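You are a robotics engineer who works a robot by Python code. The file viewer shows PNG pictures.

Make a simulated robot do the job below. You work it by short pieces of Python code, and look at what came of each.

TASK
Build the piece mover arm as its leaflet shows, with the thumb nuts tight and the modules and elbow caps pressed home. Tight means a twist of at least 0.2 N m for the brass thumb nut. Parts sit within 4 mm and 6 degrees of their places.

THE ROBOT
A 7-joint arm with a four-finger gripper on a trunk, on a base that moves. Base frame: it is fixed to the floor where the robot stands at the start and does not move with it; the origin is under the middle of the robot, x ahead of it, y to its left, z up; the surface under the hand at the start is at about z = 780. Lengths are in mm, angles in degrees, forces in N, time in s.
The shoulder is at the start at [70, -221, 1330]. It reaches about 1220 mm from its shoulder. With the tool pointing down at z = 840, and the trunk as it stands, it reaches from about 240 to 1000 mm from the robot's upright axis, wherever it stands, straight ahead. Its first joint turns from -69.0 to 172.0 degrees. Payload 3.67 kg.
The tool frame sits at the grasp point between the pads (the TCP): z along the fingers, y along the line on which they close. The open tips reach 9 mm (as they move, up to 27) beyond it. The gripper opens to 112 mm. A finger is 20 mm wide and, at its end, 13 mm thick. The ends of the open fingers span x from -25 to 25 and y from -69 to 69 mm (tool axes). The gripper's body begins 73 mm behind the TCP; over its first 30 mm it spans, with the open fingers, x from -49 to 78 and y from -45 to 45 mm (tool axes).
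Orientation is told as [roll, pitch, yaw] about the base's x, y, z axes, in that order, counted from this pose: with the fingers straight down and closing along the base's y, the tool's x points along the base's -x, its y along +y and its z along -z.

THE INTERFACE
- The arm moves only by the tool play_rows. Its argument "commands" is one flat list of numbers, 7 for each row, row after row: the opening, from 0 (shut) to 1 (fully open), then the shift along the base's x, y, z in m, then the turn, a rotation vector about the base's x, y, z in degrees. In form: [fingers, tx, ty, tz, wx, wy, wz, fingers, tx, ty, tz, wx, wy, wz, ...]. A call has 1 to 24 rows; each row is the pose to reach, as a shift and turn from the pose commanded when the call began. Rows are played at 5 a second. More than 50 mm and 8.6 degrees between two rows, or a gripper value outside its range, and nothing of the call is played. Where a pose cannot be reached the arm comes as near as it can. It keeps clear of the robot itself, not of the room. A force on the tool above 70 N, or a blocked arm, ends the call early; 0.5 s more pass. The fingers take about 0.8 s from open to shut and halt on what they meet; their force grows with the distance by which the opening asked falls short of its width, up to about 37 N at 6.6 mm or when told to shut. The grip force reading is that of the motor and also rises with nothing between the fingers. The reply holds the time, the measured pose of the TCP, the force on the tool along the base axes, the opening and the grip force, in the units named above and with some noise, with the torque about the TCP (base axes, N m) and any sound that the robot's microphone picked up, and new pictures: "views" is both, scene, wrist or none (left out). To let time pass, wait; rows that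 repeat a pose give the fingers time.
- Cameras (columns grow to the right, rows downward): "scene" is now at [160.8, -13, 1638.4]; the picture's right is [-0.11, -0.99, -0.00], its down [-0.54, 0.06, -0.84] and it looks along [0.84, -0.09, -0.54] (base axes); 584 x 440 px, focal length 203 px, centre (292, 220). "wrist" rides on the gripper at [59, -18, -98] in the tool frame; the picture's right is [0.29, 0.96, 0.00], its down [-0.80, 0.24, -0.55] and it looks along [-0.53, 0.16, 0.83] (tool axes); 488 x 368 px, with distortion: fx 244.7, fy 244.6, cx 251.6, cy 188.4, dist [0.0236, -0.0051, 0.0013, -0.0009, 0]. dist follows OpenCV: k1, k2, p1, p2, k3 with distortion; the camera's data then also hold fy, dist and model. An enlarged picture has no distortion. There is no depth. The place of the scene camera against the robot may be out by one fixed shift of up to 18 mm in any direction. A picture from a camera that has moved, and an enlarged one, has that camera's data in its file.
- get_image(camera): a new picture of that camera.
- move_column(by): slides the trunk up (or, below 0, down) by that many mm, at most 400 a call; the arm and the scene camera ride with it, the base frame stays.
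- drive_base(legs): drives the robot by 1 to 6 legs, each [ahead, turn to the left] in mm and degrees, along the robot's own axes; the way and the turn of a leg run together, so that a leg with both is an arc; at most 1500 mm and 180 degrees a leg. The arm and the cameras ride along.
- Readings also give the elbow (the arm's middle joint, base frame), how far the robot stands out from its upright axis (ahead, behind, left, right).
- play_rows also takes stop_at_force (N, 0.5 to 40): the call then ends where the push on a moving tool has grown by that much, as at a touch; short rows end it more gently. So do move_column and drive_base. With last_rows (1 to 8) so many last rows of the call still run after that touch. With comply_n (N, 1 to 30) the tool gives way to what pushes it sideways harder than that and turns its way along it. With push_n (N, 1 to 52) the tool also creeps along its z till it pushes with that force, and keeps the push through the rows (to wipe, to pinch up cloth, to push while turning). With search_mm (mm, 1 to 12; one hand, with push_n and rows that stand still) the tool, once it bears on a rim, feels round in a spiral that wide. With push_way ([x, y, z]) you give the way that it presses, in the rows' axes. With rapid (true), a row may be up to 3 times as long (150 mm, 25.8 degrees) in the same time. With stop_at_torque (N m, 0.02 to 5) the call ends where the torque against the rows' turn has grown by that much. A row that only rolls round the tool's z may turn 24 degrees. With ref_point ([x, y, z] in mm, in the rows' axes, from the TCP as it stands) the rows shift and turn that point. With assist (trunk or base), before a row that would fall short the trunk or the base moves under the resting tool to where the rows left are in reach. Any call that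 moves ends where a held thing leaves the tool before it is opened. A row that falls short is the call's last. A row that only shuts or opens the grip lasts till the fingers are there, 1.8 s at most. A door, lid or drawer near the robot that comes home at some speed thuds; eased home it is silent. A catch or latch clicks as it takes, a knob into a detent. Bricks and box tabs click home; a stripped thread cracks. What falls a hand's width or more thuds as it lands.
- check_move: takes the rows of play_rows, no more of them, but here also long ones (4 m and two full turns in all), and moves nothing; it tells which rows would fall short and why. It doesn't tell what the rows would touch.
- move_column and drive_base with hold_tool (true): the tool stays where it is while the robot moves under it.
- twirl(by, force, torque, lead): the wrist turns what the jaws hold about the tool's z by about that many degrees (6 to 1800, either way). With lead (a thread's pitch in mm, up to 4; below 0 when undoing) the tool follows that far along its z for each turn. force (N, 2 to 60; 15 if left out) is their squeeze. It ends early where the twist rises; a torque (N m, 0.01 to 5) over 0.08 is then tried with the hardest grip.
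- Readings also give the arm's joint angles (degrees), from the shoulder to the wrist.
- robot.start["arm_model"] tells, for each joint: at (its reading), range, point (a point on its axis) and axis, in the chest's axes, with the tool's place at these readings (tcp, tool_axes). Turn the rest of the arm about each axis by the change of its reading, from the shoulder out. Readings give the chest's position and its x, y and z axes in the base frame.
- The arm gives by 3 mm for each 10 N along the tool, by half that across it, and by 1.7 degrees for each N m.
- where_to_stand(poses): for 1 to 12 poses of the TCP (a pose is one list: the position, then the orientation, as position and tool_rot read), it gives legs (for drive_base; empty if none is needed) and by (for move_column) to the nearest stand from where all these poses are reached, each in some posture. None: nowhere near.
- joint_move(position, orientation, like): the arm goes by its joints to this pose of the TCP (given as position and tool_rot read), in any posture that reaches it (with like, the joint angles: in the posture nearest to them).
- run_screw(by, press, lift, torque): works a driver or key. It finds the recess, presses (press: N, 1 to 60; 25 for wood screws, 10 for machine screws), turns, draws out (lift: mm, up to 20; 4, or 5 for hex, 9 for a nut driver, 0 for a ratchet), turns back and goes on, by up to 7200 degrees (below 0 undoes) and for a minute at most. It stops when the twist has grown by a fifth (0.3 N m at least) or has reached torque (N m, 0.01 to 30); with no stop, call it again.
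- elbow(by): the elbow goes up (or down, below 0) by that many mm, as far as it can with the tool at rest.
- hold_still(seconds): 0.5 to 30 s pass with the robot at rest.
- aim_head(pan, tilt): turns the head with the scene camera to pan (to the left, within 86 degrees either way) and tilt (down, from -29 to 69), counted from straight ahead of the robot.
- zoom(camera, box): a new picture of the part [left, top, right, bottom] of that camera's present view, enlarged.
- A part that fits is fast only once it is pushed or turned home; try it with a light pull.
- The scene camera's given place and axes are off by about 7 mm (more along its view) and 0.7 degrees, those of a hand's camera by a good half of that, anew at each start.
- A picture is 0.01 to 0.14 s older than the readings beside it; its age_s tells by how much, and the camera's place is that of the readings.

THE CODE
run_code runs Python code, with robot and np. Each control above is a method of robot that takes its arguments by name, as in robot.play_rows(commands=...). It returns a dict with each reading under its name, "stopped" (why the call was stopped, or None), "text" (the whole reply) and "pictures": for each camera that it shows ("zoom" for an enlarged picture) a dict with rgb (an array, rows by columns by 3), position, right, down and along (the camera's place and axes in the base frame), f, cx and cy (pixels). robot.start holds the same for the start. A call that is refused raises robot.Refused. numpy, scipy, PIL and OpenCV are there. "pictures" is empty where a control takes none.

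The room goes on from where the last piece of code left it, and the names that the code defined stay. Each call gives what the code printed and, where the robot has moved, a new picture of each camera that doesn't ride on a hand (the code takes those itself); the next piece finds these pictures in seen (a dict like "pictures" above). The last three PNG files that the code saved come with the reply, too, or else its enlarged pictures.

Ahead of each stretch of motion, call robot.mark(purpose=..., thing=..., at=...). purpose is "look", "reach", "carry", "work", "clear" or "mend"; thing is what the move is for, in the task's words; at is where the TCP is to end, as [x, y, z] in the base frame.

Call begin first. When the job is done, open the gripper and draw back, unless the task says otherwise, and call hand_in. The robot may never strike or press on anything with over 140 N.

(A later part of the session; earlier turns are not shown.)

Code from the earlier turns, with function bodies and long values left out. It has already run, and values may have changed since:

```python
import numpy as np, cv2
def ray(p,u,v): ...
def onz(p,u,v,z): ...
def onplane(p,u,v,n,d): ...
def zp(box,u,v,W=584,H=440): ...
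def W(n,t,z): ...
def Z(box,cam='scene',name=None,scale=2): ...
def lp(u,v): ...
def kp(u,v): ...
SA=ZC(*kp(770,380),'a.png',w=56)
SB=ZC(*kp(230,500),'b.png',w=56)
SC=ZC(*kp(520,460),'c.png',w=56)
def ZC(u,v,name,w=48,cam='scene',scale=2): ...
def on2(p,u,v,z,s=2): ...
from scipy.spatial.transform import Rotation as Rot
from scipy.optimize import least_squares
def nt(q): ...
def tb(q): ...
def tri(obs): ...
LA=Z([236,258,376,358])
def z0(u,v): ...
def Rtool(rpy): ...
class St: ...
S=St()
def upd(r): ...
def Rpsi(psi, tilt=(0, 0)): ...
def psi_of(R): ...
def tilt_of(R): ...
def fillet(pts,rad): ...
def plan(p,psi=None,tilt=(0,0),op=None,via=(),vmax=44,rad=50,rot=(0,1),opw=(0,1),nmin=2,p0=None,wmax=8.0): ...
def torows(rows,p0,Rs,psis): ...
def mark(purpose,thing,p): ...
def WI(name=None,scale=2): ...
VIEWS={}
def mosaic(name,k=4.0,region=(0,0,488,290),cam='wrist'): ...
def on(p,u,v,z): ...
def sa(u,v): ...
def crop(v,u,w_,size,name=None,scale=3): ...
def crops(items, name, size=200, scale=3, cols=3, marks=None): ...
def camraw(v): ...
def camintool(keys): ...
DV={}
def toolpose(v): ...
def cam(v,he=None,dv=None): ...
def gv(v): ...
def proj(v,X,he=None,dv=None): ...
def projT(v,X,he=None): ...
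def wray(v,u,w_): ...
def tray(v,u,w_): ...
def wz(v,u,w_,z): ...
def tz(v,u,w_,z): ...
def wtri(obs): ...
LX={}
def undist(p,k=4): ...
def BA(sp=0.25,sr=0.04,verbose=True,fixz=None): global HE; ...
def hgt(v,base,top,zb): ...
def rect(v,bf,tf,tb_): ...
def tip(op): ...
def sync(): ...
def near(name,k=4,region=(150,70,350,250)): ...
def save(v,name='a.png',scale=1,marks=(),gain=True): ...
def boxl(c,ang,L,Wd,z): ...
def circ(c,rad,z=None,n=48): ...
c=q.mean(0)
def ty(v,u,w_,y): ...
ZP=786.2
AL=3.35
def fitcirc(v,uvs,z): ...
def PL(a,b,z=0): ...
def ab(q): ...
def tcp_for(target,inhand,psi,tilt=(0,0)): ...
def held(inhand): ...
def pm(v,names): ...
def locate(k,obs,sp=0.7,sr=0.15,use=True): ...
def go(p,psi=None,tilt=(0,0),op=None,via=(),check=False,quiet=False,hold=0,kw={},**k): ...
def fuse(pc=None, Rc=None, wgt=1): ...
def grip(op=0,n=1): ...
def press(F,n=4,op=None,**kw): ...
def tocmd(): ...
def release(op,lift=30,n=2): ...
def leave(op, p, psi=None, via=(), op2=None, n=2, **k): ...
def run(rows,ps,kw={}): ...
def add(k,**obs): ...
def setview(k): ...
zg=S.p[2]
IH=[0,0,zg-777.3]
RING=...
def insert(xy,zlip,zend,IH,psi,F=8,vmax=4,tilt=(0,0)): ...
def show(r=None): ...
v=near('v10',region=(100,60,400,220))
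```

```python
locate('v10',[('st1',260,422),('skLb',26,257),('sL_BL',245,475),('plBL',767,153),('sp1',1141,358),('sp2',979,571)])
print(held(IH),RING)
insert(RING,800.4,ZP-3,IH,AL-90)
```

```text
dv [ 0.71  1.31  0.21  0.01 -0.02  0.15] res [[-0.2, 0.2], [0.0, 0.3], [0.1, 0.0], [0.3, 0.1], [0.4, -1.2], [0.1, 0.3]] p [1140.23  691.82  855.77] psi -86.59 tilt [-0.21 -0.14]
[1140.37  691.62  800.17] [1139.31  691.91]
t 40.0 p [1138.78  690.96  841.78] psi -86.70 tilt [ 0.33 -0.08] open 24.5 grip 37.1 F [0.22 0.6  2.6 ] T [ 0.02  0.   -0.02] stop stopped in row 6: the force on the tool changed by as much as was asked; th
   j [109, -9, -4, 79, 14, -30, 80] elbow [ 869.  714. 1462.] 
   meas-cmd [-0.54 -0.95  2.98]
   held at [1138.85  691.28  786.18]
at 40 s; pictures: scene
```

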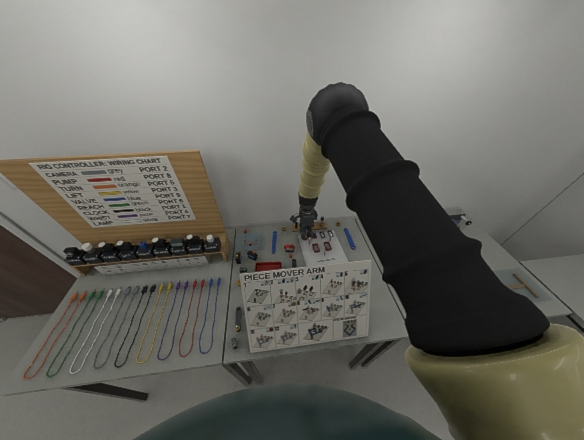

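```python
def scam(p,x):
    o,C=camraw(p); return o+x[:3],Rot.from_rotvec(x[3:],degrees=True).as_matrix()@C
def sproj(p,X,x):
    o,C=scam(p,x); y=(np.atleast_2d(X)-o)@C; return np.c_[p['cx']+p['f']*y[:,0]/y[:,2],p['cy']+p['f']*y[:,1]/y[:,2]]
SO=[(SA,'st1',429,430),(SA,'st3',757,657),(SA,'sp1',146,125),(SA,'sp2',319,111),(SA,'sp3',492,97),(SA,'plBL',175,398),(SA,'skLb',526,757),(SA,'sRb',773,716),(SC,'nutM',513,50),(SC,'pnoz',577,123),(SC,'lk1b',325,133),(SC,'lk1s',294,530),(SC,'capM',656,607),(SB,'lk1b',1049,32),(SB,'lk1s',1018,430)]
f=lambda x: np.r_[np.concatenate([sproj(p,LX[n],x)[0]-[u/2,w_/2] for p,n,u,w_ in SO]),x[:3]/12,x[3:]/0.8]
s=least_squares(f,np.zeros(6),loss='soft_l1'); SX=s.x; print(SX,s.fun.round(1))
def sz_(p,u,w_,z,sc=2):
    o,C=scam(p,SX); d=C@np.array([(u/sc-p['cx'])/p['f'],(w_/sc-p['cy'])/p['f'],1]); return o+d*(z-o[2])/d[2]
ZT=777.3
for n,(p,u,w_,z) in dict(mod1a=(SB,326,875,ZT),mod1b=(SB,473,862,ZT),servoA_f1=(SB,255,693,ZT),servoA_f2=(SB,341,687,ZT),servoB_1=(SB,500,563,ZT),servoB_2=(SB,643,620,ZT),shelf1=(SB,62,640,ZT),shelf2=(SB,110,250,ZT),knob=(SB,531,250,812),
    cl1=(SB,240,408,795),cl2=(SB,829,362,795),cl3=(SB,822,29,795),cl4=(SB,274,72,795),nutR=(SA,1018,145,786),
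    mod2=(c,437,680,800),mod2f=(c,450,742,ZT),crRhub=(c,483,390,787),crRpin=(c,467,541,810),nutL=(c,490,150,786),leafBL=(c,587,772,ZT+2),leafTL=(c,491,78,1045),leafTR=(LA,1128,38,1045),leafBR=(LA,1103,675,ZT+2)).items() if False else []: pass
SD=Z([205,265,295,365]); SE=Z([225,210,365,280])
for n,(p,u,w_,z) in dict(mod1a=(SB,326,875,ZT),mod1b=(SB,473,862,ZT),servoA_f1=(SB,255,693,ZT),servoA_f2=(SB,341,687,ZT),servoB_1=(SB,500,563,ZT),servoB_2=(SB,643,620,ZT),shelf1=(SB,62,640,ZT),shelf2=(SB,110,250,ZT),knob=(SB,531,250,812),
    cl1=(SB,240,408,795),cl2=(SB,829,362,795),cl3=(SB,822,29,795),cl4=(SB,274,72,795),nutR=(SA,1018,145,786),cap2=(SE,168,320,787.5),
    mod2=(SD,437,680,800),mod2f=(SD,450,742,ZT),crRhub=(SD,483,390,787),crRpin=(SD,467,541,810),nutL=(SD,490,150,786),leafBL=(SD,587,772,ZT+2),leafTL=(SD,491,78,1045),leafTR=(LA,1128,38,1045),leafBR=(LA,1103,675,ZT+2)).items():
    print(n,sz_(p,u,w_,z))
def stri(obs):
    A=np.zeros((3,3)); b=np.zeros(3); L=[]
    for o,d in obs:
        M=np.eye(3)-np.outer(d,d); A+=M; b+=M@o; L.append((o,M))
    x=np.linalg.solve(A,b); return x,[round(float(np.linalg.norm(M@(x-o))),2) for o,M in L]
def sray(p,u,w_,sc=2):
    o,C=scam(p,SX); d=C@np.array([(u/sc-p['cx'])/p['f'],(w_/sc-p['cy'])/p['f'],1]); return o,d/np.linalg.norm(d)
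print('leaf TR',stri([sray(LA,1128,38),wray('wv',665/2,612/2)]))
Z([0,130,240,290],name='a.png',scale=2);
```

```text
[ 23.25 -12.26 -18.68  -0.16   0.01  -0.88] [ 0.2 -0.1  0.5 -0.3  0.1  1.   0.5  0.6  0.1  0.7 -0.2  0.2 -0.2 -1.
 -1.  -0.8  0.3 -1.4 -0.4 -0.2  0.1 -0.7 -0.1  0.4  0.2  2.1  0.  -0.3
 -0.2  0.3  1.9 -1.  -1.6 -0.2  0.  -1.1]
mod1a [ 983.38 1016.54  777.3 ]
mod1b [982.22 985.01 777.3 ]
servoA_f1 [1032.09 1034.18  777.3 ]
servoA_f2 [1031.03 1015.11  777.3 ]
servoB_1 [1059.71  980.08  777.3 ]
servoB_2 [1039.61  947.63  777.3 ]
shelf1 [1052.28 1078.27  777.3 ]
shelf2 [1165.4  1076.02  777.3 ]
knob [1122.71  968.46  812.  ]
cl1 [1098.8  1037.71  795.  ]
cl2 [1093.38  901.43  795.  ]
cl3 [1198.21  898.7   795.  ]
cl4 [1202.53 1034.91  795.  ]
nutR [1215.8   488.72  786.  ]
cap2 [1231.96  998.88  787.5 ]
mod2 [ 699.79 1025.18  800.  ]
mod2f [ 683.36 1023.59  777.3 ]
crRhub [ 816.59 1015.    787.  ]
crRpin [ 746.32 1014.1   810.  ]
nutL [ 934.18 1017.12  786.  ]
leafBL [665.15 969.52 779.3 ]
leafTL [ 815.33  965.59 1045.  ]
leafTR [ 808.59  547.44 1045.  ]
leafBR [658.03 546.25 779.3 ]
leaf TR (array([ 809.37,  546.09, 1042.22]), [0.76, 0.76])
at 40 s; pictures: a.png
```

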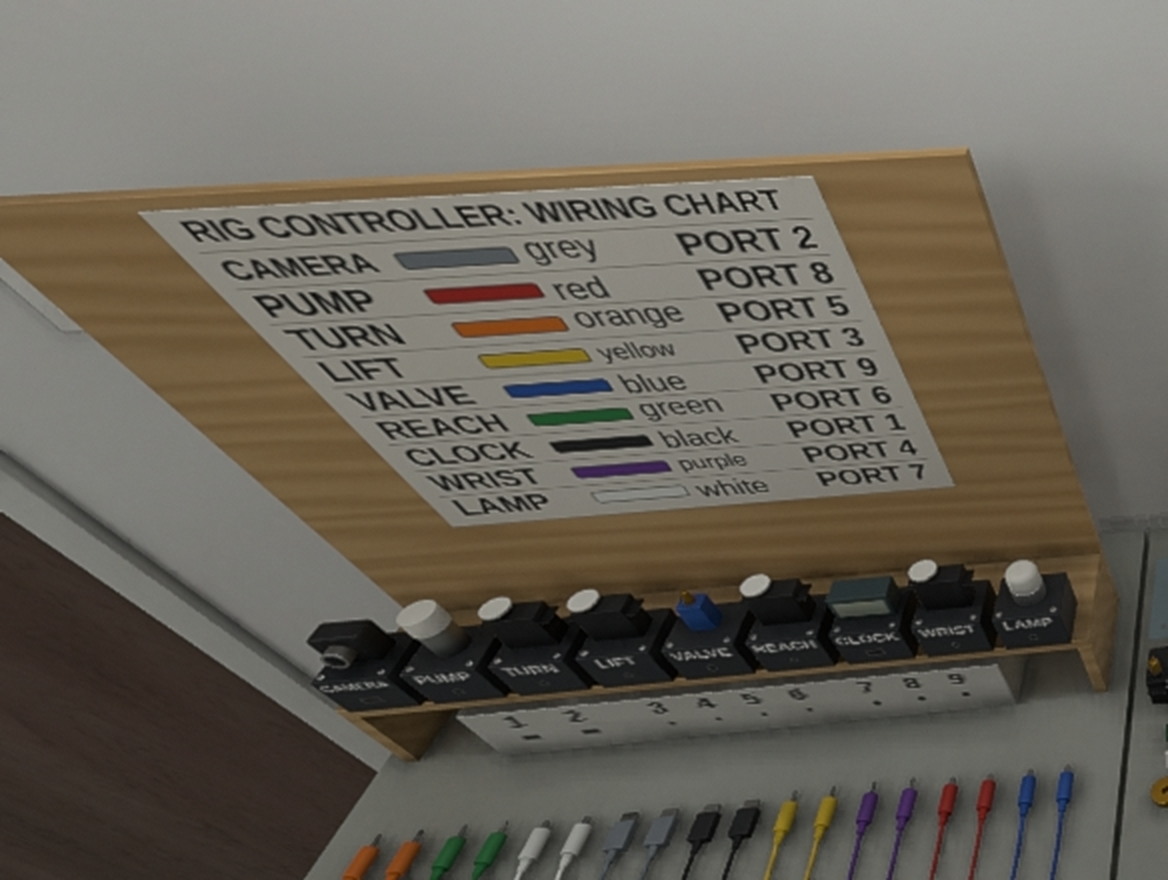

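```python
mark('clear','pump',[*S.p[:2],890])
S.psi=AL-90
q=S.p.copy()
go([989,1000,880],-92,via=[[q[0],q[1],915],[1010,960,915]],check=True)
release(40,lift=45)
mark('reach','green module',[989,1000,815])
go([989,1000,875],-92,op=36,via=[[1130,710,915],[1005,970,915]],hold=1)
v=mosaic('v11'); save(v)
```

```text
11 every row is in reach
t 41.5 p [1137.78  688.81  887.8 ] psi -86.64 tilt [ 0.38 -0.13] open 39.5 grip 0.0 F [ 0.43  0.26 -0.2 ] T [0.01 0.01 0.01] stop 
   j [113, -9, -4, 82, 14, -32, 79] elbow [ 857.  714. 1499.] 
t 44.0 p [ 988.38 1001.34  873.91] psi -91.94 tilt [-0.1   0.25] open 36.0 grip 0.0 F [ 0.14 -0.62  0.  ] T [-0.01  0.01 -0.01] stop 
   j [117, -21, 21, 92, -23, -26, 139] elbow [ 819.  838. 1517.] 
   meas-cmd [-1.03  2.24 -1.81]
at 44 s; pictures: scene, a.png
```

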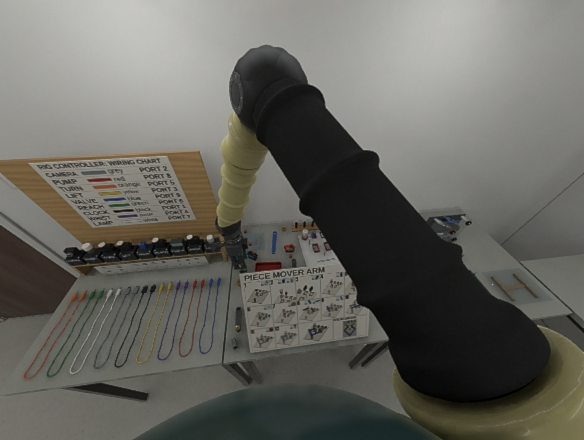

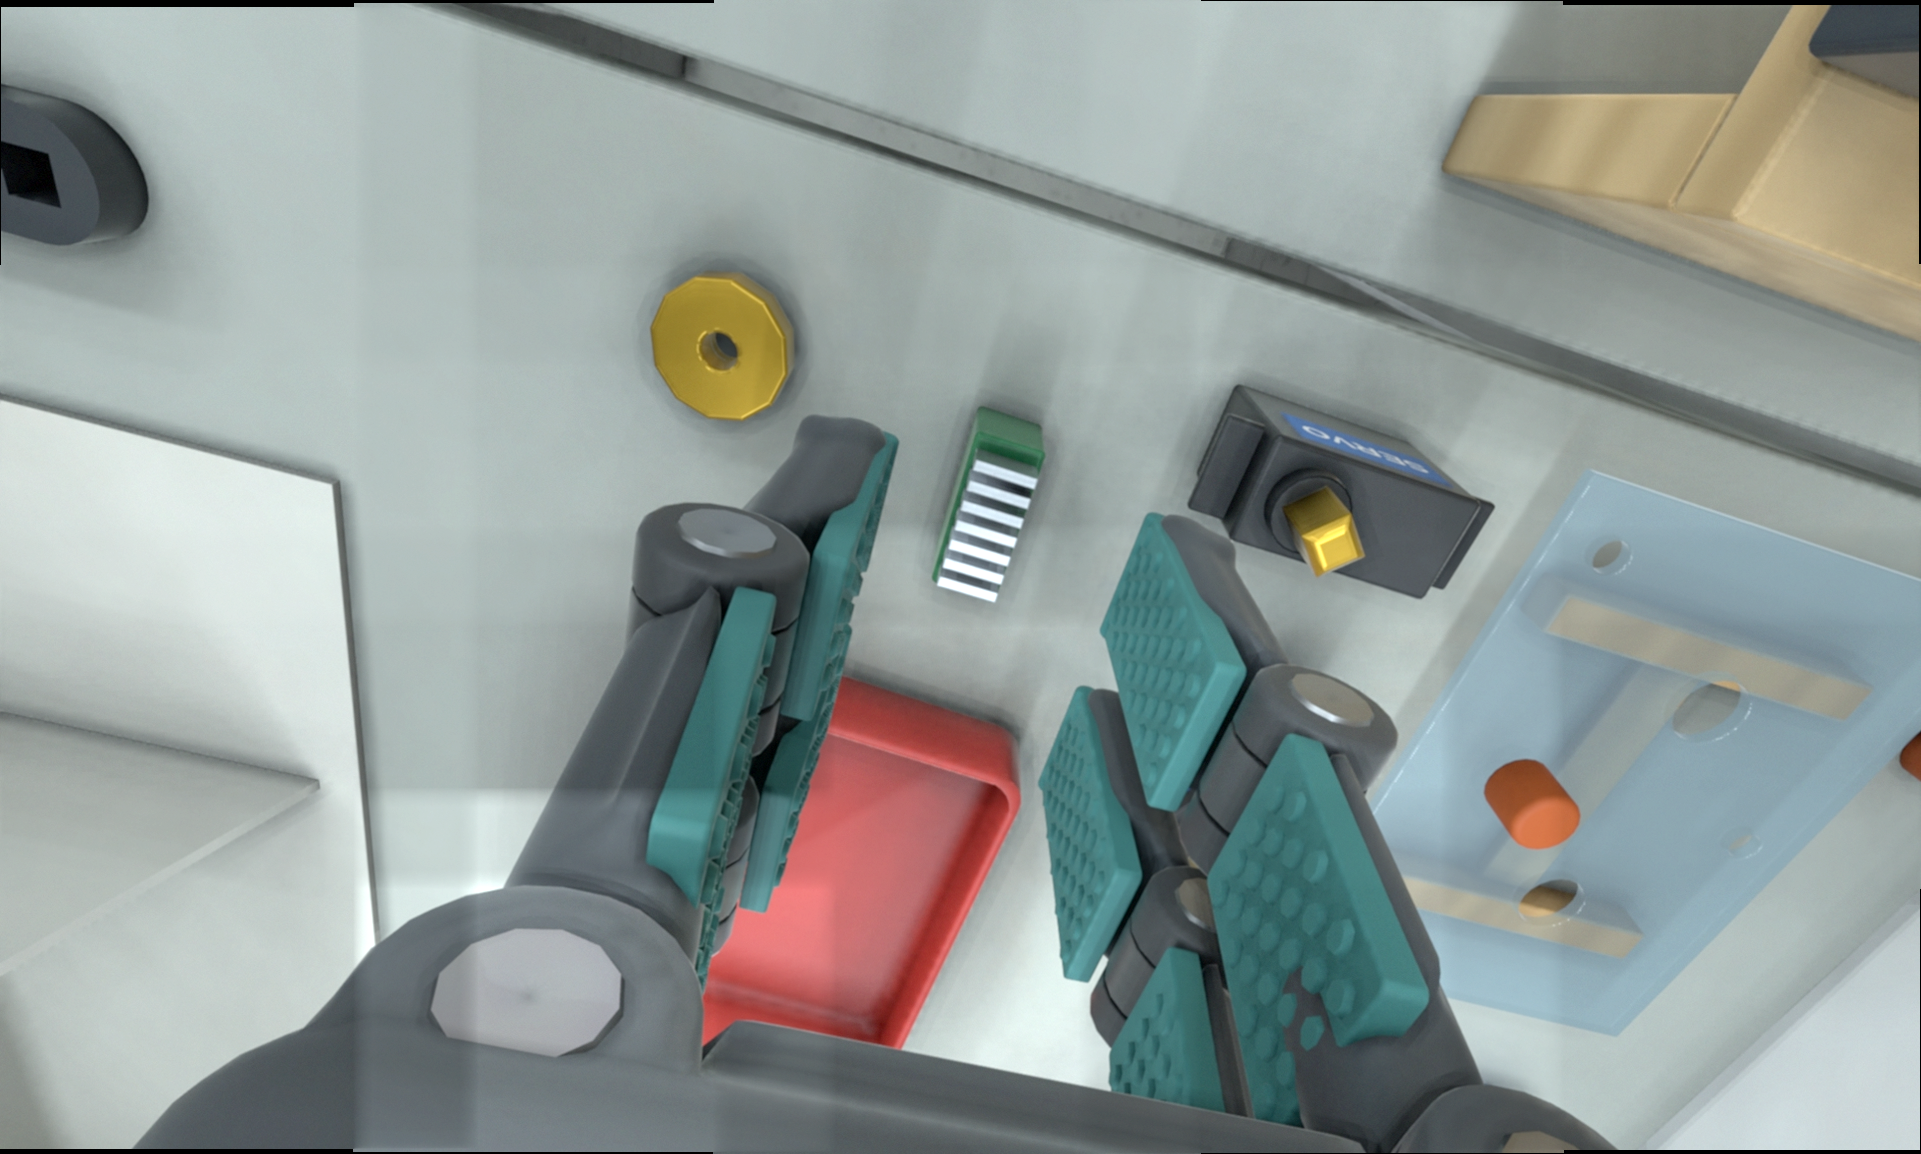

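```python
crops([('v11',990,505),('v11',1330,500)],'a.png',size=230,scale=4,cols=2)
b=[wz('v11',*u,ZT) for u in [(979,407),(1042,425)]]; print(b,np.linalg.norm(b[0]-b[1]))
print('body top',hgt('v11',(979,407),(975,440),ZT),hgt('v11',(1042,425),(1044,458),ZT))
for z in (798,802,806):
    q=np.array([wz('v11',*u,z) for u in [(977,461),(1037,477),(996,602),(938,585)]]); d=q[0]+q[1]-q[2]-q[3]; print(z,q.mean(0),np.degrees(np.arctan2(d[1],d[0])),np.linalg.norm(d)/2,np.linalg.norm(q[0]-q[1]))
print('fin by scene',stri([sray(SB,324,762),wray('v11',1037,477)]),stri([sray(SB,438,750),wray('v11',996,602)]))
print('shaft',stri([sray(SB,258,512),wray('v11',1336,548)]),'knob',stri([sray(SB,531,250),wray('v11',1543,815)]),stri([wray('v1',1858,1008),wray('v11',1543,815)]))
print('nutL',wz('v11',718,348,786),'shelf',wz('v11',1444,170,ZT),wz('v11',1921,340,ZT))
```

```text
[array([ 983.43, 1017.05,  777.3 ]), array([ 996.67, 1016.91,  777.3 ])] 13.244423685267778
body top 800.3353929114261 799.0709829952223
798 [989.83 999.47 798.  ] 87.72979460080498 26.421718223483833 11.62423298149311
802 [ 989.47 1000.98  802.  ] 87.72979460080494 25.839080442417274 11.367901532733615
806 [ 989.12 1002.48  806.  ] 87.72979460080501 25.256442661350768 11.111570083974348
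fin by scene (array([ 995.96, 1013.45,  801.37]), [0.31, 0.31]) (array([994.62, 988.58, 803.49]), [0.15, 0.15])
shaft (array([1041.4 , 1023.98,  831.49]), [0.27, 0.27]) knob (array([1128.37,  969.58,  803.28]), [1.17, 1.17]) (array([1126.5 ,  970.07,  803.48]), [0.11, 0.11])
nutL [ 933.22 1017.05  786.  ] shelf [1052.75 1077.83  777.3 ] [1155.19 1075.85  777.3 ]
at 44 s; pictures: a.png
```

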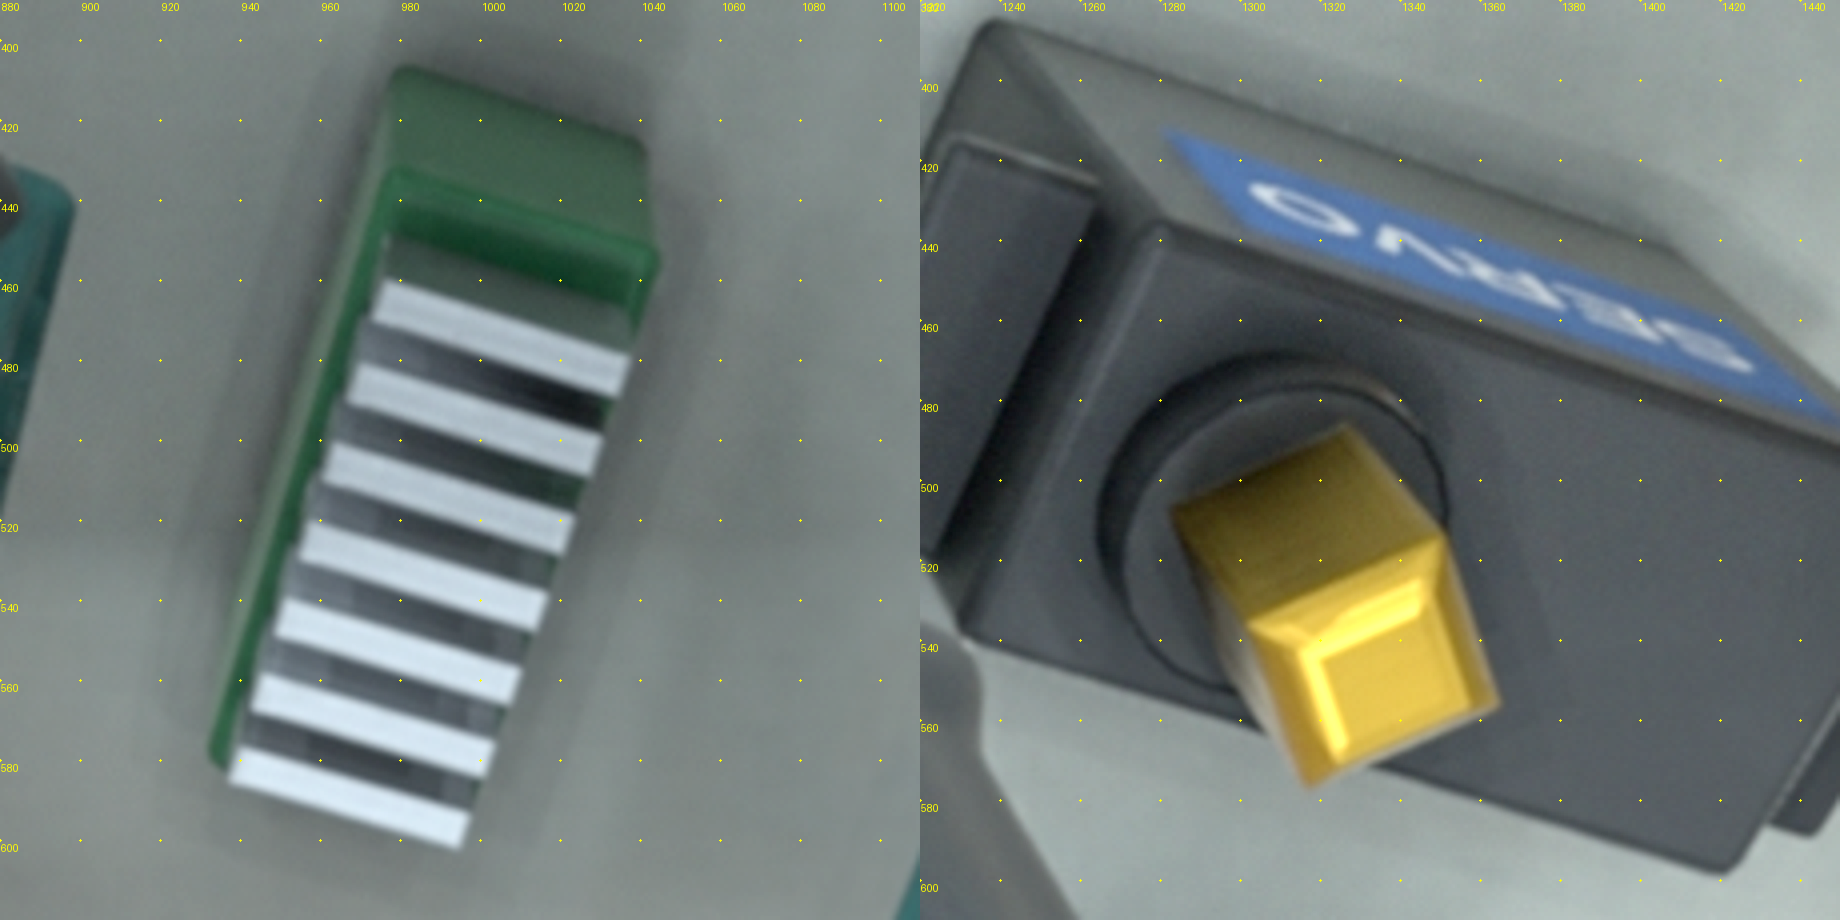

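```python
DV['v11']=np.zeros(6); S.p,S.R=toolpose(VIEWS['v11']); S.p=(S.p+np.array([989,1000,875]))/2
go([989.5,1001.1,813.8],-92.3,op=28,via=[[989.5,1001.1,845]],vmax=26)
grip(0)
v=near('v12'); zg=S.p[2]; IH=[0,0,zg-ZT]
save(v,marks=[projT(v,boxl([0,0],0,32,14,IH[2])),projT(v,boxl([0,0],0,25.8,11.4,IH[2]-25))])
rect('v1',[(758,703),(826,716)],[(753,717),(823,731)],[(740,817),(806,830)])
print(ab(LX['m1_BL']),ab(wz('v5',922,959,793.8)),ab(wz('v5',978,820,793.8)))
```

```text
t 45.3 p [ 989.67 1001.21  814.21] psi -92.31 tilt [-0.12 -0.01] open 28.5 grip 0.1 F [ 0.53  0.67 -0.6 ] T [-0.02 -0.05  0.02] stop 
   j [111, -23, 18, 88, -23, -23, 139] elbow [ 830.  856. 1467.] 
   meas-cmd [0.56 0.37 1.37]
t 46.2 p [ 989.82 1001.1   814.41] psi -92.32 tilt [-0.04 -0.01] open 14.6 grip 36.3 F [1.05 0.4  0.6 ] T [0.02 0.   0.  ] stop 
   j [111, -23, 18, 88, -23, -23, 139] elbow [ 830.  849. 1466.] {'mean force': [-0.34, -0.07, 0.01]}
   meas-est [ 0.61 -0.43  0.79]
c [1144.59  596.59] top 794.3 len 37.6 wid 20.5 ang 3.6 3.3
[ 96.76 -37.7 ] [ 96.07 -80.57] [ 96.64 -37.36]
at 46 s; pictures: scene, a.png
```

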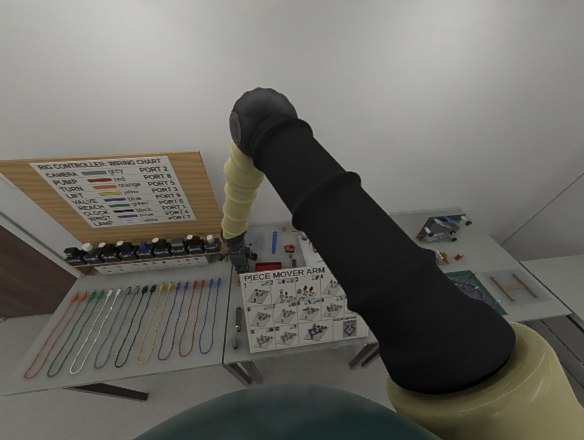

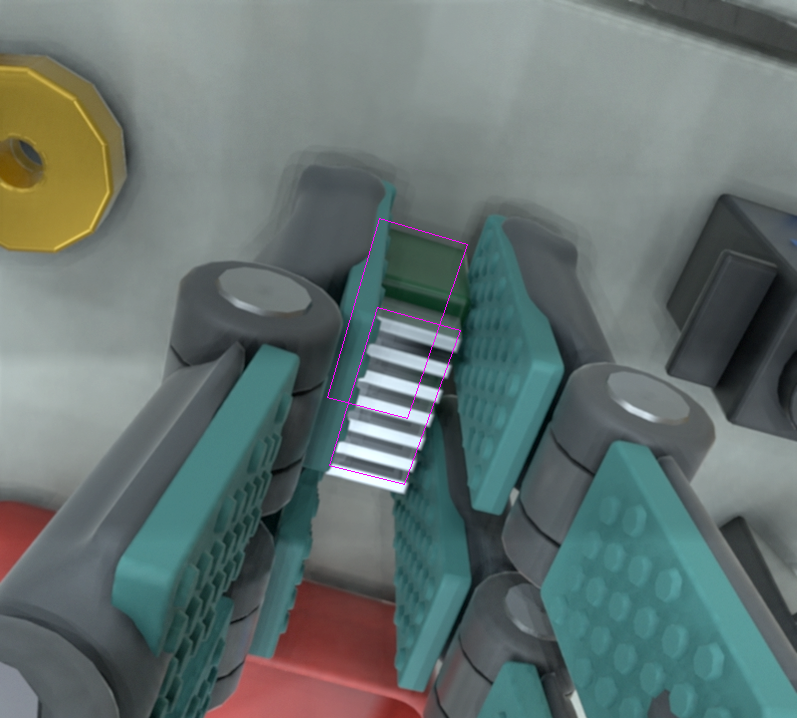

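```python
q=np.array([tz('v12',*u,IH[2]-25) for u in [(381,317),(458,338),(404,494),(328,474)]]); print(q,q.mean(0)); print([tz('v12',*u,IH[2]) for u in [(386,228),(462,249)]])
IH=[q.mean(0)[0],0,IH[2]]
M1=np.array([1144.6,596.5])
mark('carry','green module',[*M1,ZP+IH[2]])
go(tcp_for([*M1,812],IH,AL),AL,via=[[989,998,900],[1135,615,905]],rad=50,rot=(0.15,0.85),quiet=True)
go(tcp_for([*M1,798],IH,AL),AL,vmax=6)
v=near('v13',region=(100,40,400,250)); save(v,marks=[proj(v,boxl(M1,AL,37.6,20.5,794))]+pm('v13',['st1','st3','sR_BL','sR_BH','sL_BL','sp2','sp3','sp1']))
```

```text
[[ 11.68  -4.9   12.11]
 [ 11.73   5.76  12.11]
 [-14.58   6.13  12.11]
 [-14.39  -5.48  12.11]] [-1.39  0.38 12.11]
[array([14.84, -5.63, 37.11]), array([15.02,  6.42, 37.11])]
t 51.9 p [1143.58  596.21  835.25] psi 3.29 tilt [0.01 0.04] open 14.1 grip 37.1 F [-0.45 -1.2   0.3 ] T [0.02 0.02 0.03] stop 
   j [102, 24, 31, 77, -58, -42, 28] elbow [ 840.  451. 1400.] 
   meas-cmd [ 1.24 -0.71  0.47]
at 52 s; pictures: scene, a.png
```

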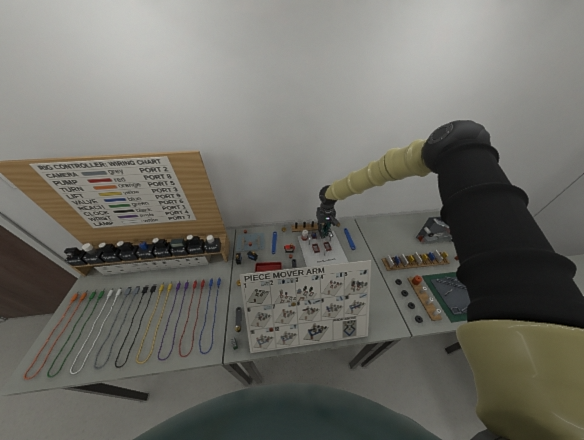

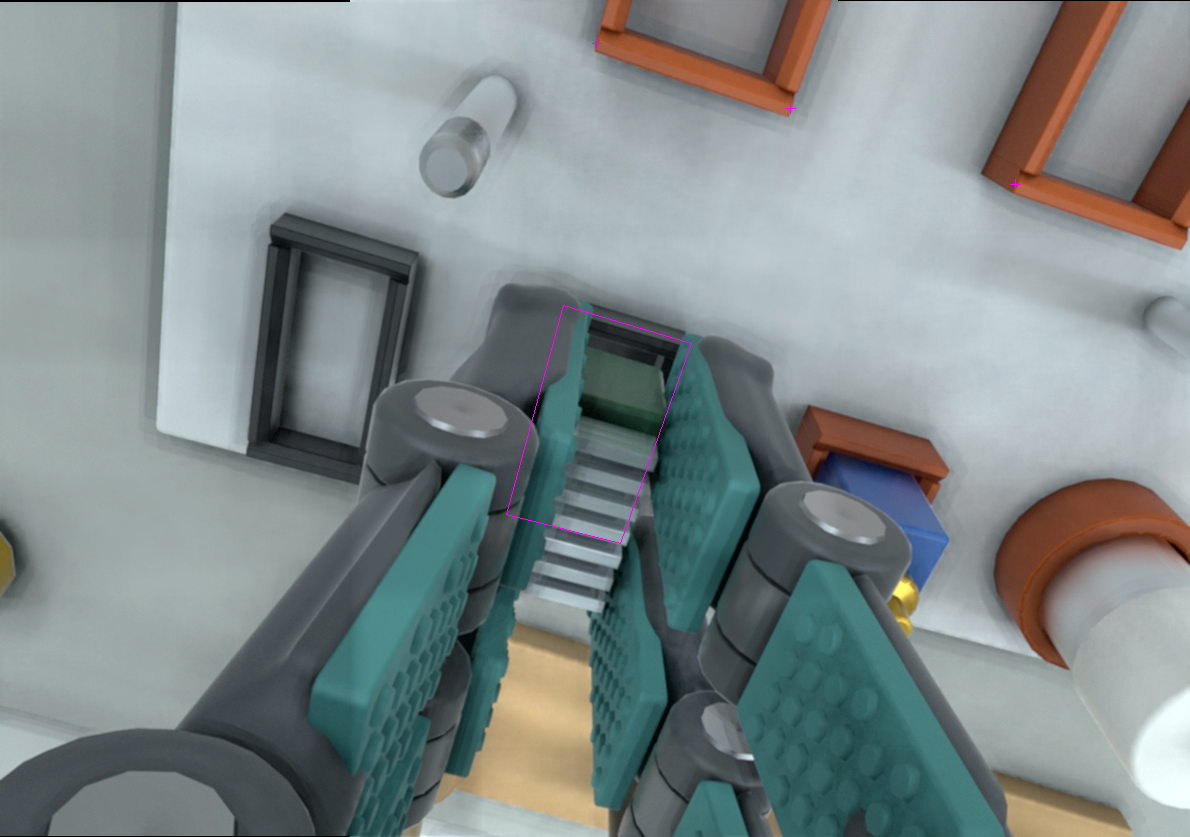

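```python
add('v13',sR_BL=(595,50),sR_BH=(789,115),sL_BL=(1015,192),m2_BL=(247,454),plBR=(157,430))
add('v5',m2_BL=(922,959),plBR=(925,988))
BA(0.6,0.12,verbose=False); setview('v13'); print(DV['v13'],S.p,psi_of(S.R),tilt_of(S.R),held(IH))
rect('v1',[(758,703),(826,716)],[(753,717),(823,731)],[(740,817),(806,830)])
print('M2',[ab(wz('v13',*u,ZP)) for u in [(286,213),(419,252)]],ab(LX['m2_BL']),LX['m2_BL'],'st2',wz('v13',447,167,839.6),ab(wz('v13',447,167,839.6)),ab(LX['st1']),ab(LX['st3']))
print('M1 near edge',[ab(wz('v13',*u,ZP)) for u in [(592,303),(685,331)]],ab(M1))
```

```text
HE [ 5.37  0.54 -8.89  0.13 -0.03 -0.01] sd [0.43 0.35 0.65 0.12 0.12 0.08] fing [24.11  5.31 -0.4 ] {'v2': (56.2, 25.6), 'v1': (79.6, 20.9), 'v0': (112.1, 9.0)} rms 0.39
[-0.52  0.03 -0.45  0.01  0.01 -0.  ] [1144.11  595.83  835.21] 3.124213723969501 [0.11 0.18] [1145.38  595.98  798.1 ]
c [1144.97  596.64] top 794.3 len 37.7 wid 20.5 ang 3.7 3.3
M2 [array([ 58.62, -81.56]), array([ 58.58, -61.11])] [ 96.77 -81.68] [1167.1   543.54  793.4 ] st2 [1102.94  566.95  839.6 ] [ 34.09 -54.56] [33.9  55.14] [-43.82   0.27]
M1 near edge [array([ 58.57, -33.14]), array([ 58.66, -17.41])] [ 77.41 -27.49]
at 52 s; pictures: none, as the robot has not moved
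```

```python
M1=np.array([1144.95,596.55]); M2=PL(77.6,-71.4)[:2]
r=insert(M1,795.5,ZP-3,IH,AL,F=6)
```

```text
t 53.4 p [1144.64  596.88  828.8 ] psi 3.21 tilt [-0.12 -0.03] open 14.1 grip 36.2 F [ 3.05 -2.36 -2.1 ] T [-0.11 -0.07 -0.01] stop stopped in row 5: the force on the tool changed by as much as was asked; th
   j [101, 23, 31, 77, -58, -42, 28] elbow [ 842.  452. 1391.] 
   meas-cmd [1.08 0.42 8.49]
   held at [1146.05  596.88  791.69]
at 53 s; pictures: scene
```

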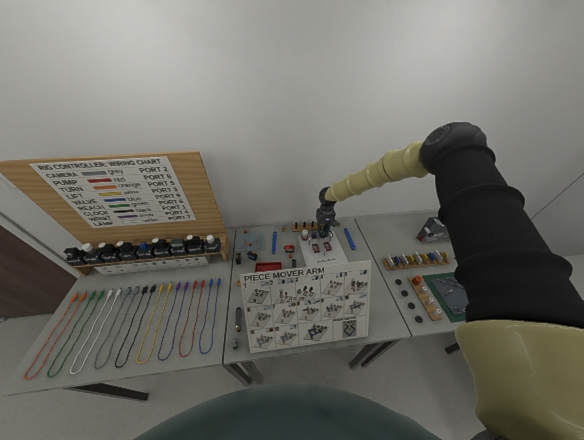

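```python
mark('work','green module',[*S.p[:2],ZP+IH[2]])
r=press(25,n=6); print(held(IH))
v=near('v14'); save(v,marks=[projT(v,boxl(IH,0,25.8,11.4,IH[2]-25))])
```

```text
t 54.8 p [1144.54  597.34  823.88] psi 3.16 tilt [-0.27 -0.03] open 14.1 grip 37.1 F [-2.07 -4.51 23.6 ] T [-0.17  0.14  0.  ] stop 
   j [100, 23, 31, 76, -58, -42, 28] elbow [ 843.  452. 1389.] {'mean force': [-2.2, -3.06, 15.42], 'heard': 'snap'}
[1145.95  597.25  786.77]
at 55 s; pictures: scene, a.png
```

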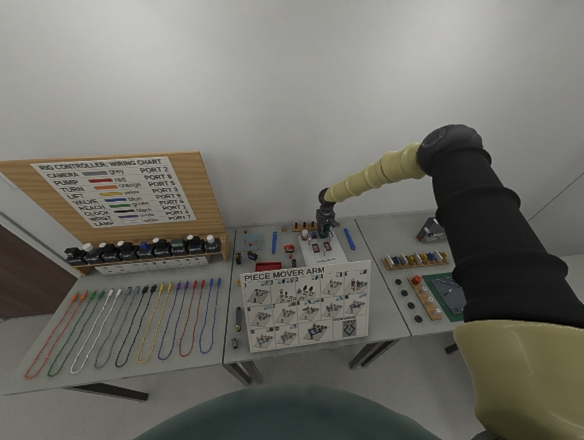

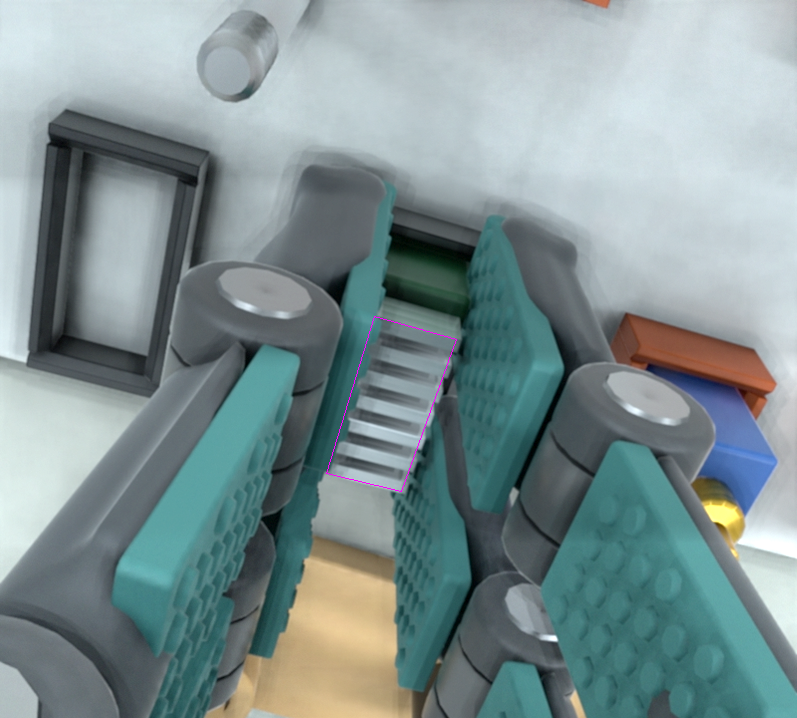

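```python
q=np.array([sz_(SD,*u,802.3) for u in [(415,653),(447,637),(463,714),(431,728)]]); d=q[0]+q[1]-q[2]-q[3]; print(q.mean(0),np.degrees(np.arctan2(d[1],d[0])),np.linalg.norm(d)/2)
def leafclear(p,R,elbow=None):
    # least distance from hand (and forearm) sample points to the leaflet panel
    pts=[(x,y,z) for z in (-73,-90,-105,-125) for x in np.linspace(-49,38,8) for y in np.linspace(-45,45,7)]+[(x,y,z) for x in (60,85) for y in (-40,-20,0) for z in (-80,-100,-125)]
    pts+=[(x,y,z) for x in (-25,0,25) for y in (-42,42) for z in (-45,-20)]+[(x,y,27) for x in (-25,25) for y in (-32,32)]
    pts+=[(44*np.cos(a),44*np.sin(a),z) for a in np.linspace(0,6.28,17) for z in np.linspace(-130,-250,7)]
    P=p+np.array(pts)@R.T; rad=np.zeros(len(P))
    if elbow is not None:
        wr=p+R@[0,0,-221]; P=np.r_[P,[wr+(elbow-wr)*s for s in np.linspace(0,1,25)]]; rad=np.r_[rad,np.full(25,48)]
    a=np.array([663,777.3]); b=np.array([814,1044]); e=b-a
    s=np.clip(((P[:,[0,2]]-a)@e)/(e@e),0,1); dn=np.linalg.norm(P[:,[0,2]]-a-s[:,None]*e,axis=1); dt=np.maximum(0,np.maximum(P[:,1]-969,545-P[:,1]))
    return (np.hypot(dn,dt)-rad).min()
def pathclear(p,psi,via=(),tilt=(0,0),p0=None,**k):
    rows=plan(np.array(p,float),psi,tilt,None,via,p0=p0,**dict(k,vmax=10))[0]
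    return np.round(min(leafclear(q,Rpsi(ps,tl)) for _,q,ps,tl in rows),1)
via=[[1130,620,905],[900,1062,905],[715,1062,900]]
print(pathclear([699,1026,868],14,via,rad=70),leafclear(np.array([699,1025,814]),Rpsi(14),np.array([851,800,1438])))
go([699,1026,868],14,via=via,rad=70,check=True)
```

```text
[ 698.17 1023.88  802.3 ] 15.900131068376881 28.70983955868381
21.7 12.782852515606757
20 every row is in reach
at 55 s; pictures: scene
```

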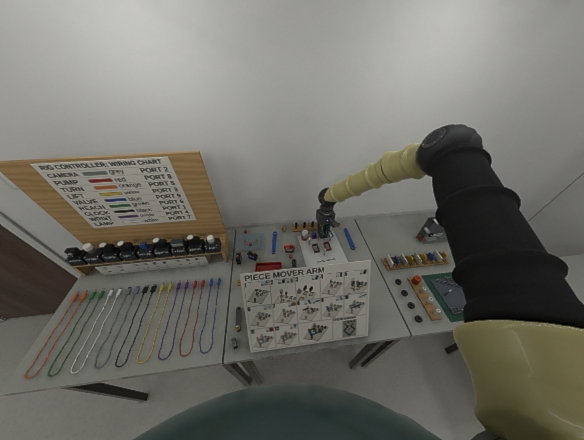

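```python
mark('clear','green module',[*S.p[:2],870])
release(28,lift=40)
mark('reach','second green module',[698,1024,814])
go([699,1026,868],15,op=32,via=[[1140,600,910],[900,1062,910],[715,1062,900]],rad=70,hold=1)
print(leafclear(S.p,S.R,nt(S.r['elbow'])))
v=mosaic('v15'); save(v)
```

```text
t 56.5 p [1143.48  596.34  858.95] psi 3.63 tilt [-0.28 -0.11] open 28.4 grip 0.1 F [ 0.51 -0.27  0.4 ] T [0.03 0.02 0.01] stop 
   j [104, 24, 30, 79, -57, -43, 28] elbow [ 837.  449. 1423.] 
t 61.0 p [ 698.5  1027.24  869.49] psi 14.74 tilt [0.13 0.07] open 31.3 grip 0.0 F [ 0.84 -0.43  0.6 ] T [-0.01 -0.02 -0.01] stop 
   j [109, -13, 44, 122, -100, -38, 114] elbow [ 851.  777. 1474.] 
   meas-cmd [-0.84  2.07  2.48]
23.116525513824097
at 61 s; pictures: scene, a.png
```

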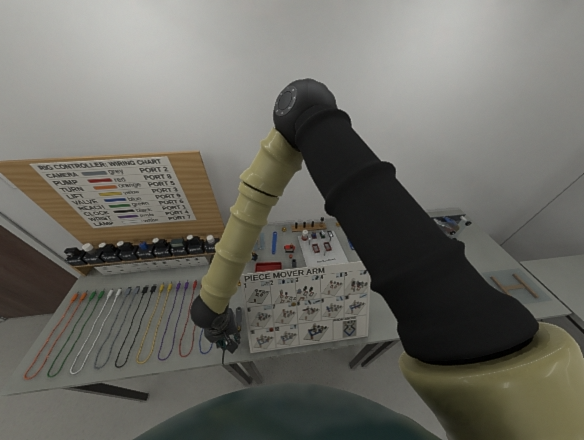

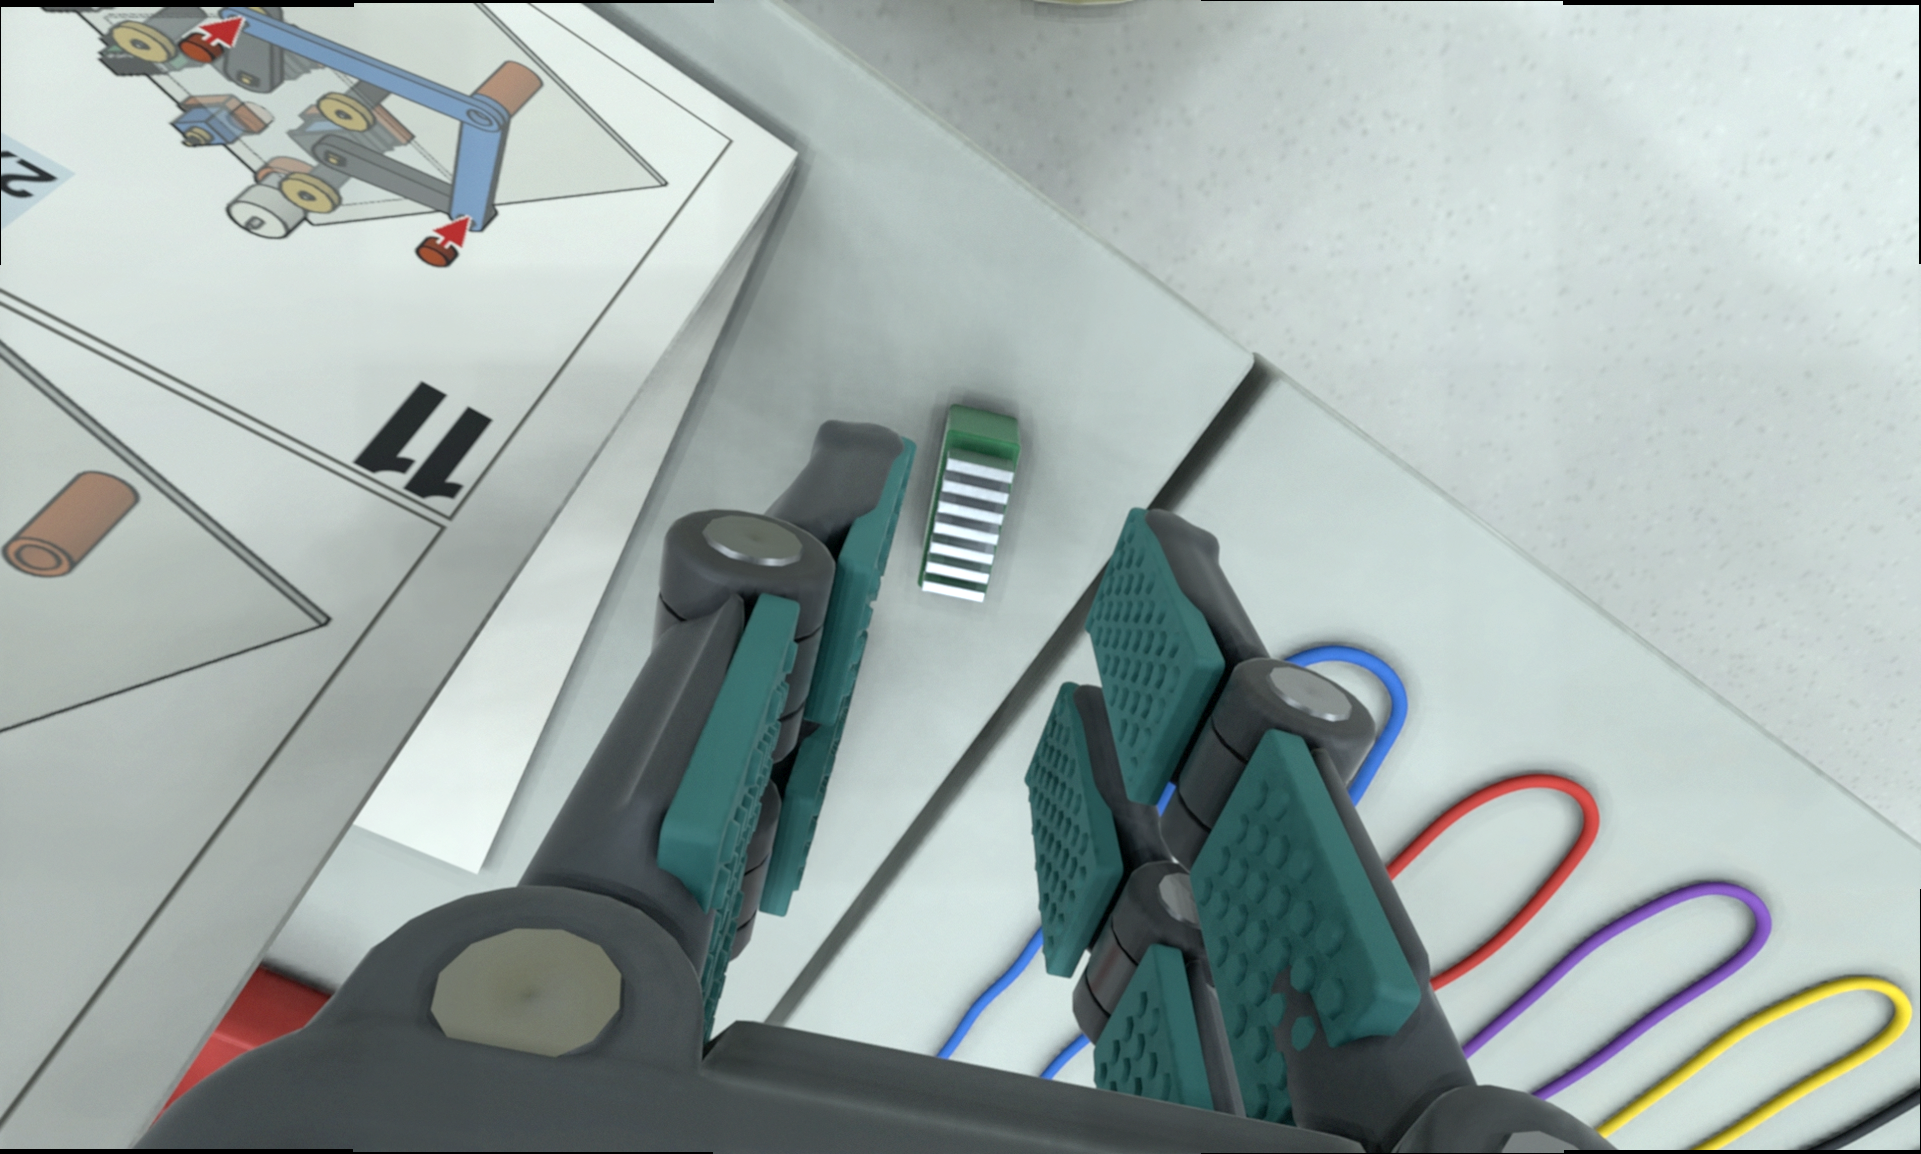

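```python
q=np.array([wz('v15',*u,802.3) for u in [(949,458),(1014,472),(983,602),(922,591)]]); d=q[2]+q[3]-q[0]-q[1]; ang=np.degrees(np.arctan2(d[1],d[0])); cm=q.mean(0); print(cm,ang,np.linalg.norm(d)/2)
print([wz('v15',*u,ZT) for u in [(952,404),(1018,418)]],'leaf corner',wz('v15',797,153,ZT+3),'foot',wz('v15',478,874,ZT+2))
print(leafclear(np.array([*cm[:2],814]),Rpsi(ang),np.array([855,790,1420])))
S.p,S.R=toolpose(VIEWS['v15']); S.p=(2*S.p+np.array([699,1026,868]))/3
go([*cm[:2],813.8],ang,op=28,via=[[*cm[:2],845]],vmax=26)
grip(0)
v=near('v16'); zg=S.p[2]; IH=[0,0,zg-ZT]
save(v,marks=[projT(v,boxl([0,0],0,32,14,IH[2])),projT(v,boxl([0,0],0,25.8,11.4,IH[2]-25))])
```

```text
[ 699.25 1026.75  802.3 ] 18.77481720361318 26.132956040877765
[array([ 686.24, 1015.24,  777.3 ]), array([ 681.76, 1027.83,  777.3 ])] leaf corner [663.29 971.35 780.3 ] foot [854.43 968.93 779.3 ]
11.23070923131294
t 62.2 p [ 699.1  1026.53  813.34] psi 18.87 tilt [-0.03  0.01] open 28.9 grip 0.1 F [-0.15 -0.91 -0.8 ] T [ 0.01 -0.    0.01] stop 
   j [102, -12, 42, 118, -106, -40, 111] elbow [ 867.  772. 1405.] 
   meas-cmd [-0.48 -0.72 -1.52]
t 63.5 p [ 698.96 1026.35  813.33] psi 18.93 tilt [-0.02  0.03] open 14.0 grip 36.8 F [0.03 1.89 3.5 ] T [-0.01  0.02  0.01] stop 
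   j [102, -12, 42, 118, -106, -40, 111] elbow [ 869.  770. 1408.] {'mean force': [0.18, 0.17, 1.42]}
   meas-est [-0.58 -0.76 -0.07]
at 63 s; pictures: scene, a.png
```

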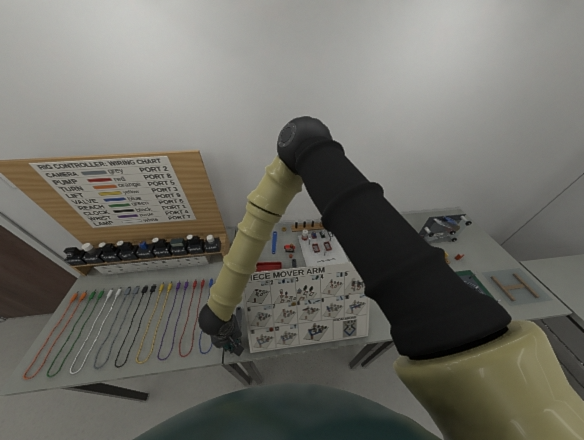

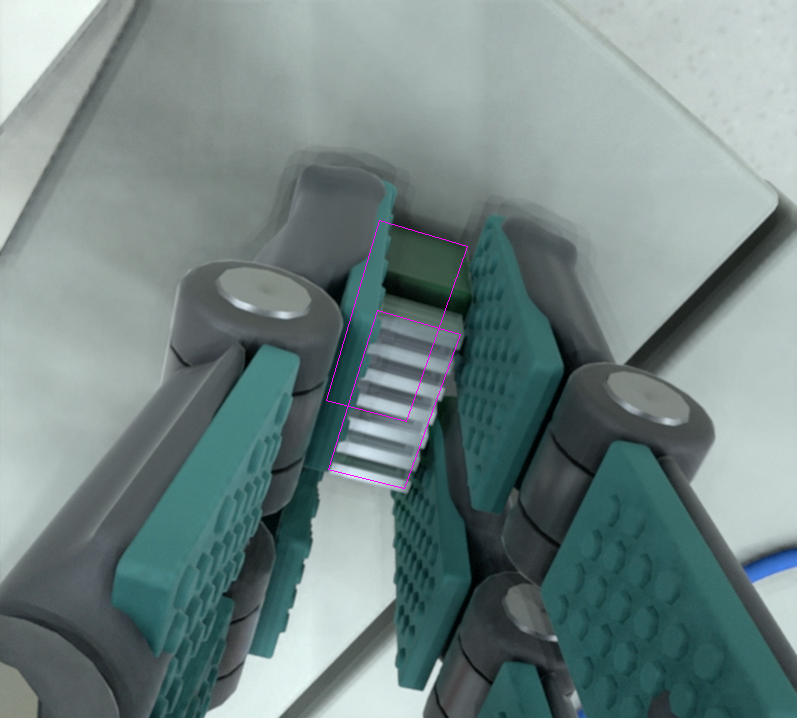

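```python
IH=[-0.5,0,IH[2]]
mark('carry','second green module',[*M2,ZP+IH[2]])
via=[[699,1030,860],[715,1064,905],[900,1064,905],[*M2,905]]
print(pathclear(tcp_for([*M2,803],IH,AL),AL,via,rad=60))
go(tcp_for([*M2,806],IH,AL),AL,via=via,rad=60,rot=(0.3,0.8),quiet=True)
go(tcp_for([*M2,797.5],IH,AL),AL,vmax=5)
LX['st2']=wz('v13',447,167,839.6); add('v13',st2=(447,167))
v=near('v17',region=(100,40,400,250)); save(v,marks=[proj(v,boxl(M2,AL,37.6,20.5,794))]+pm('v17',['st2','sR_BL','sR_BH','sL_BL']))
```

```text
12.5
t 70.4 p [1147.19  552.79  833.12] psi 3.36 tilt [0.02 0.03] open 14.0 grip 37.1 F [0.1  0.41 0.6 ] T [-0.02  0.02 -0.04] stop 
   j [97, 32, 41, 76, -69, -49, 28] elbow [ 811.  386. 1359.] 
   meas-cmd [ 1.1   0.48 -1.36]
at 70 s; pictures: scene, a.png
```

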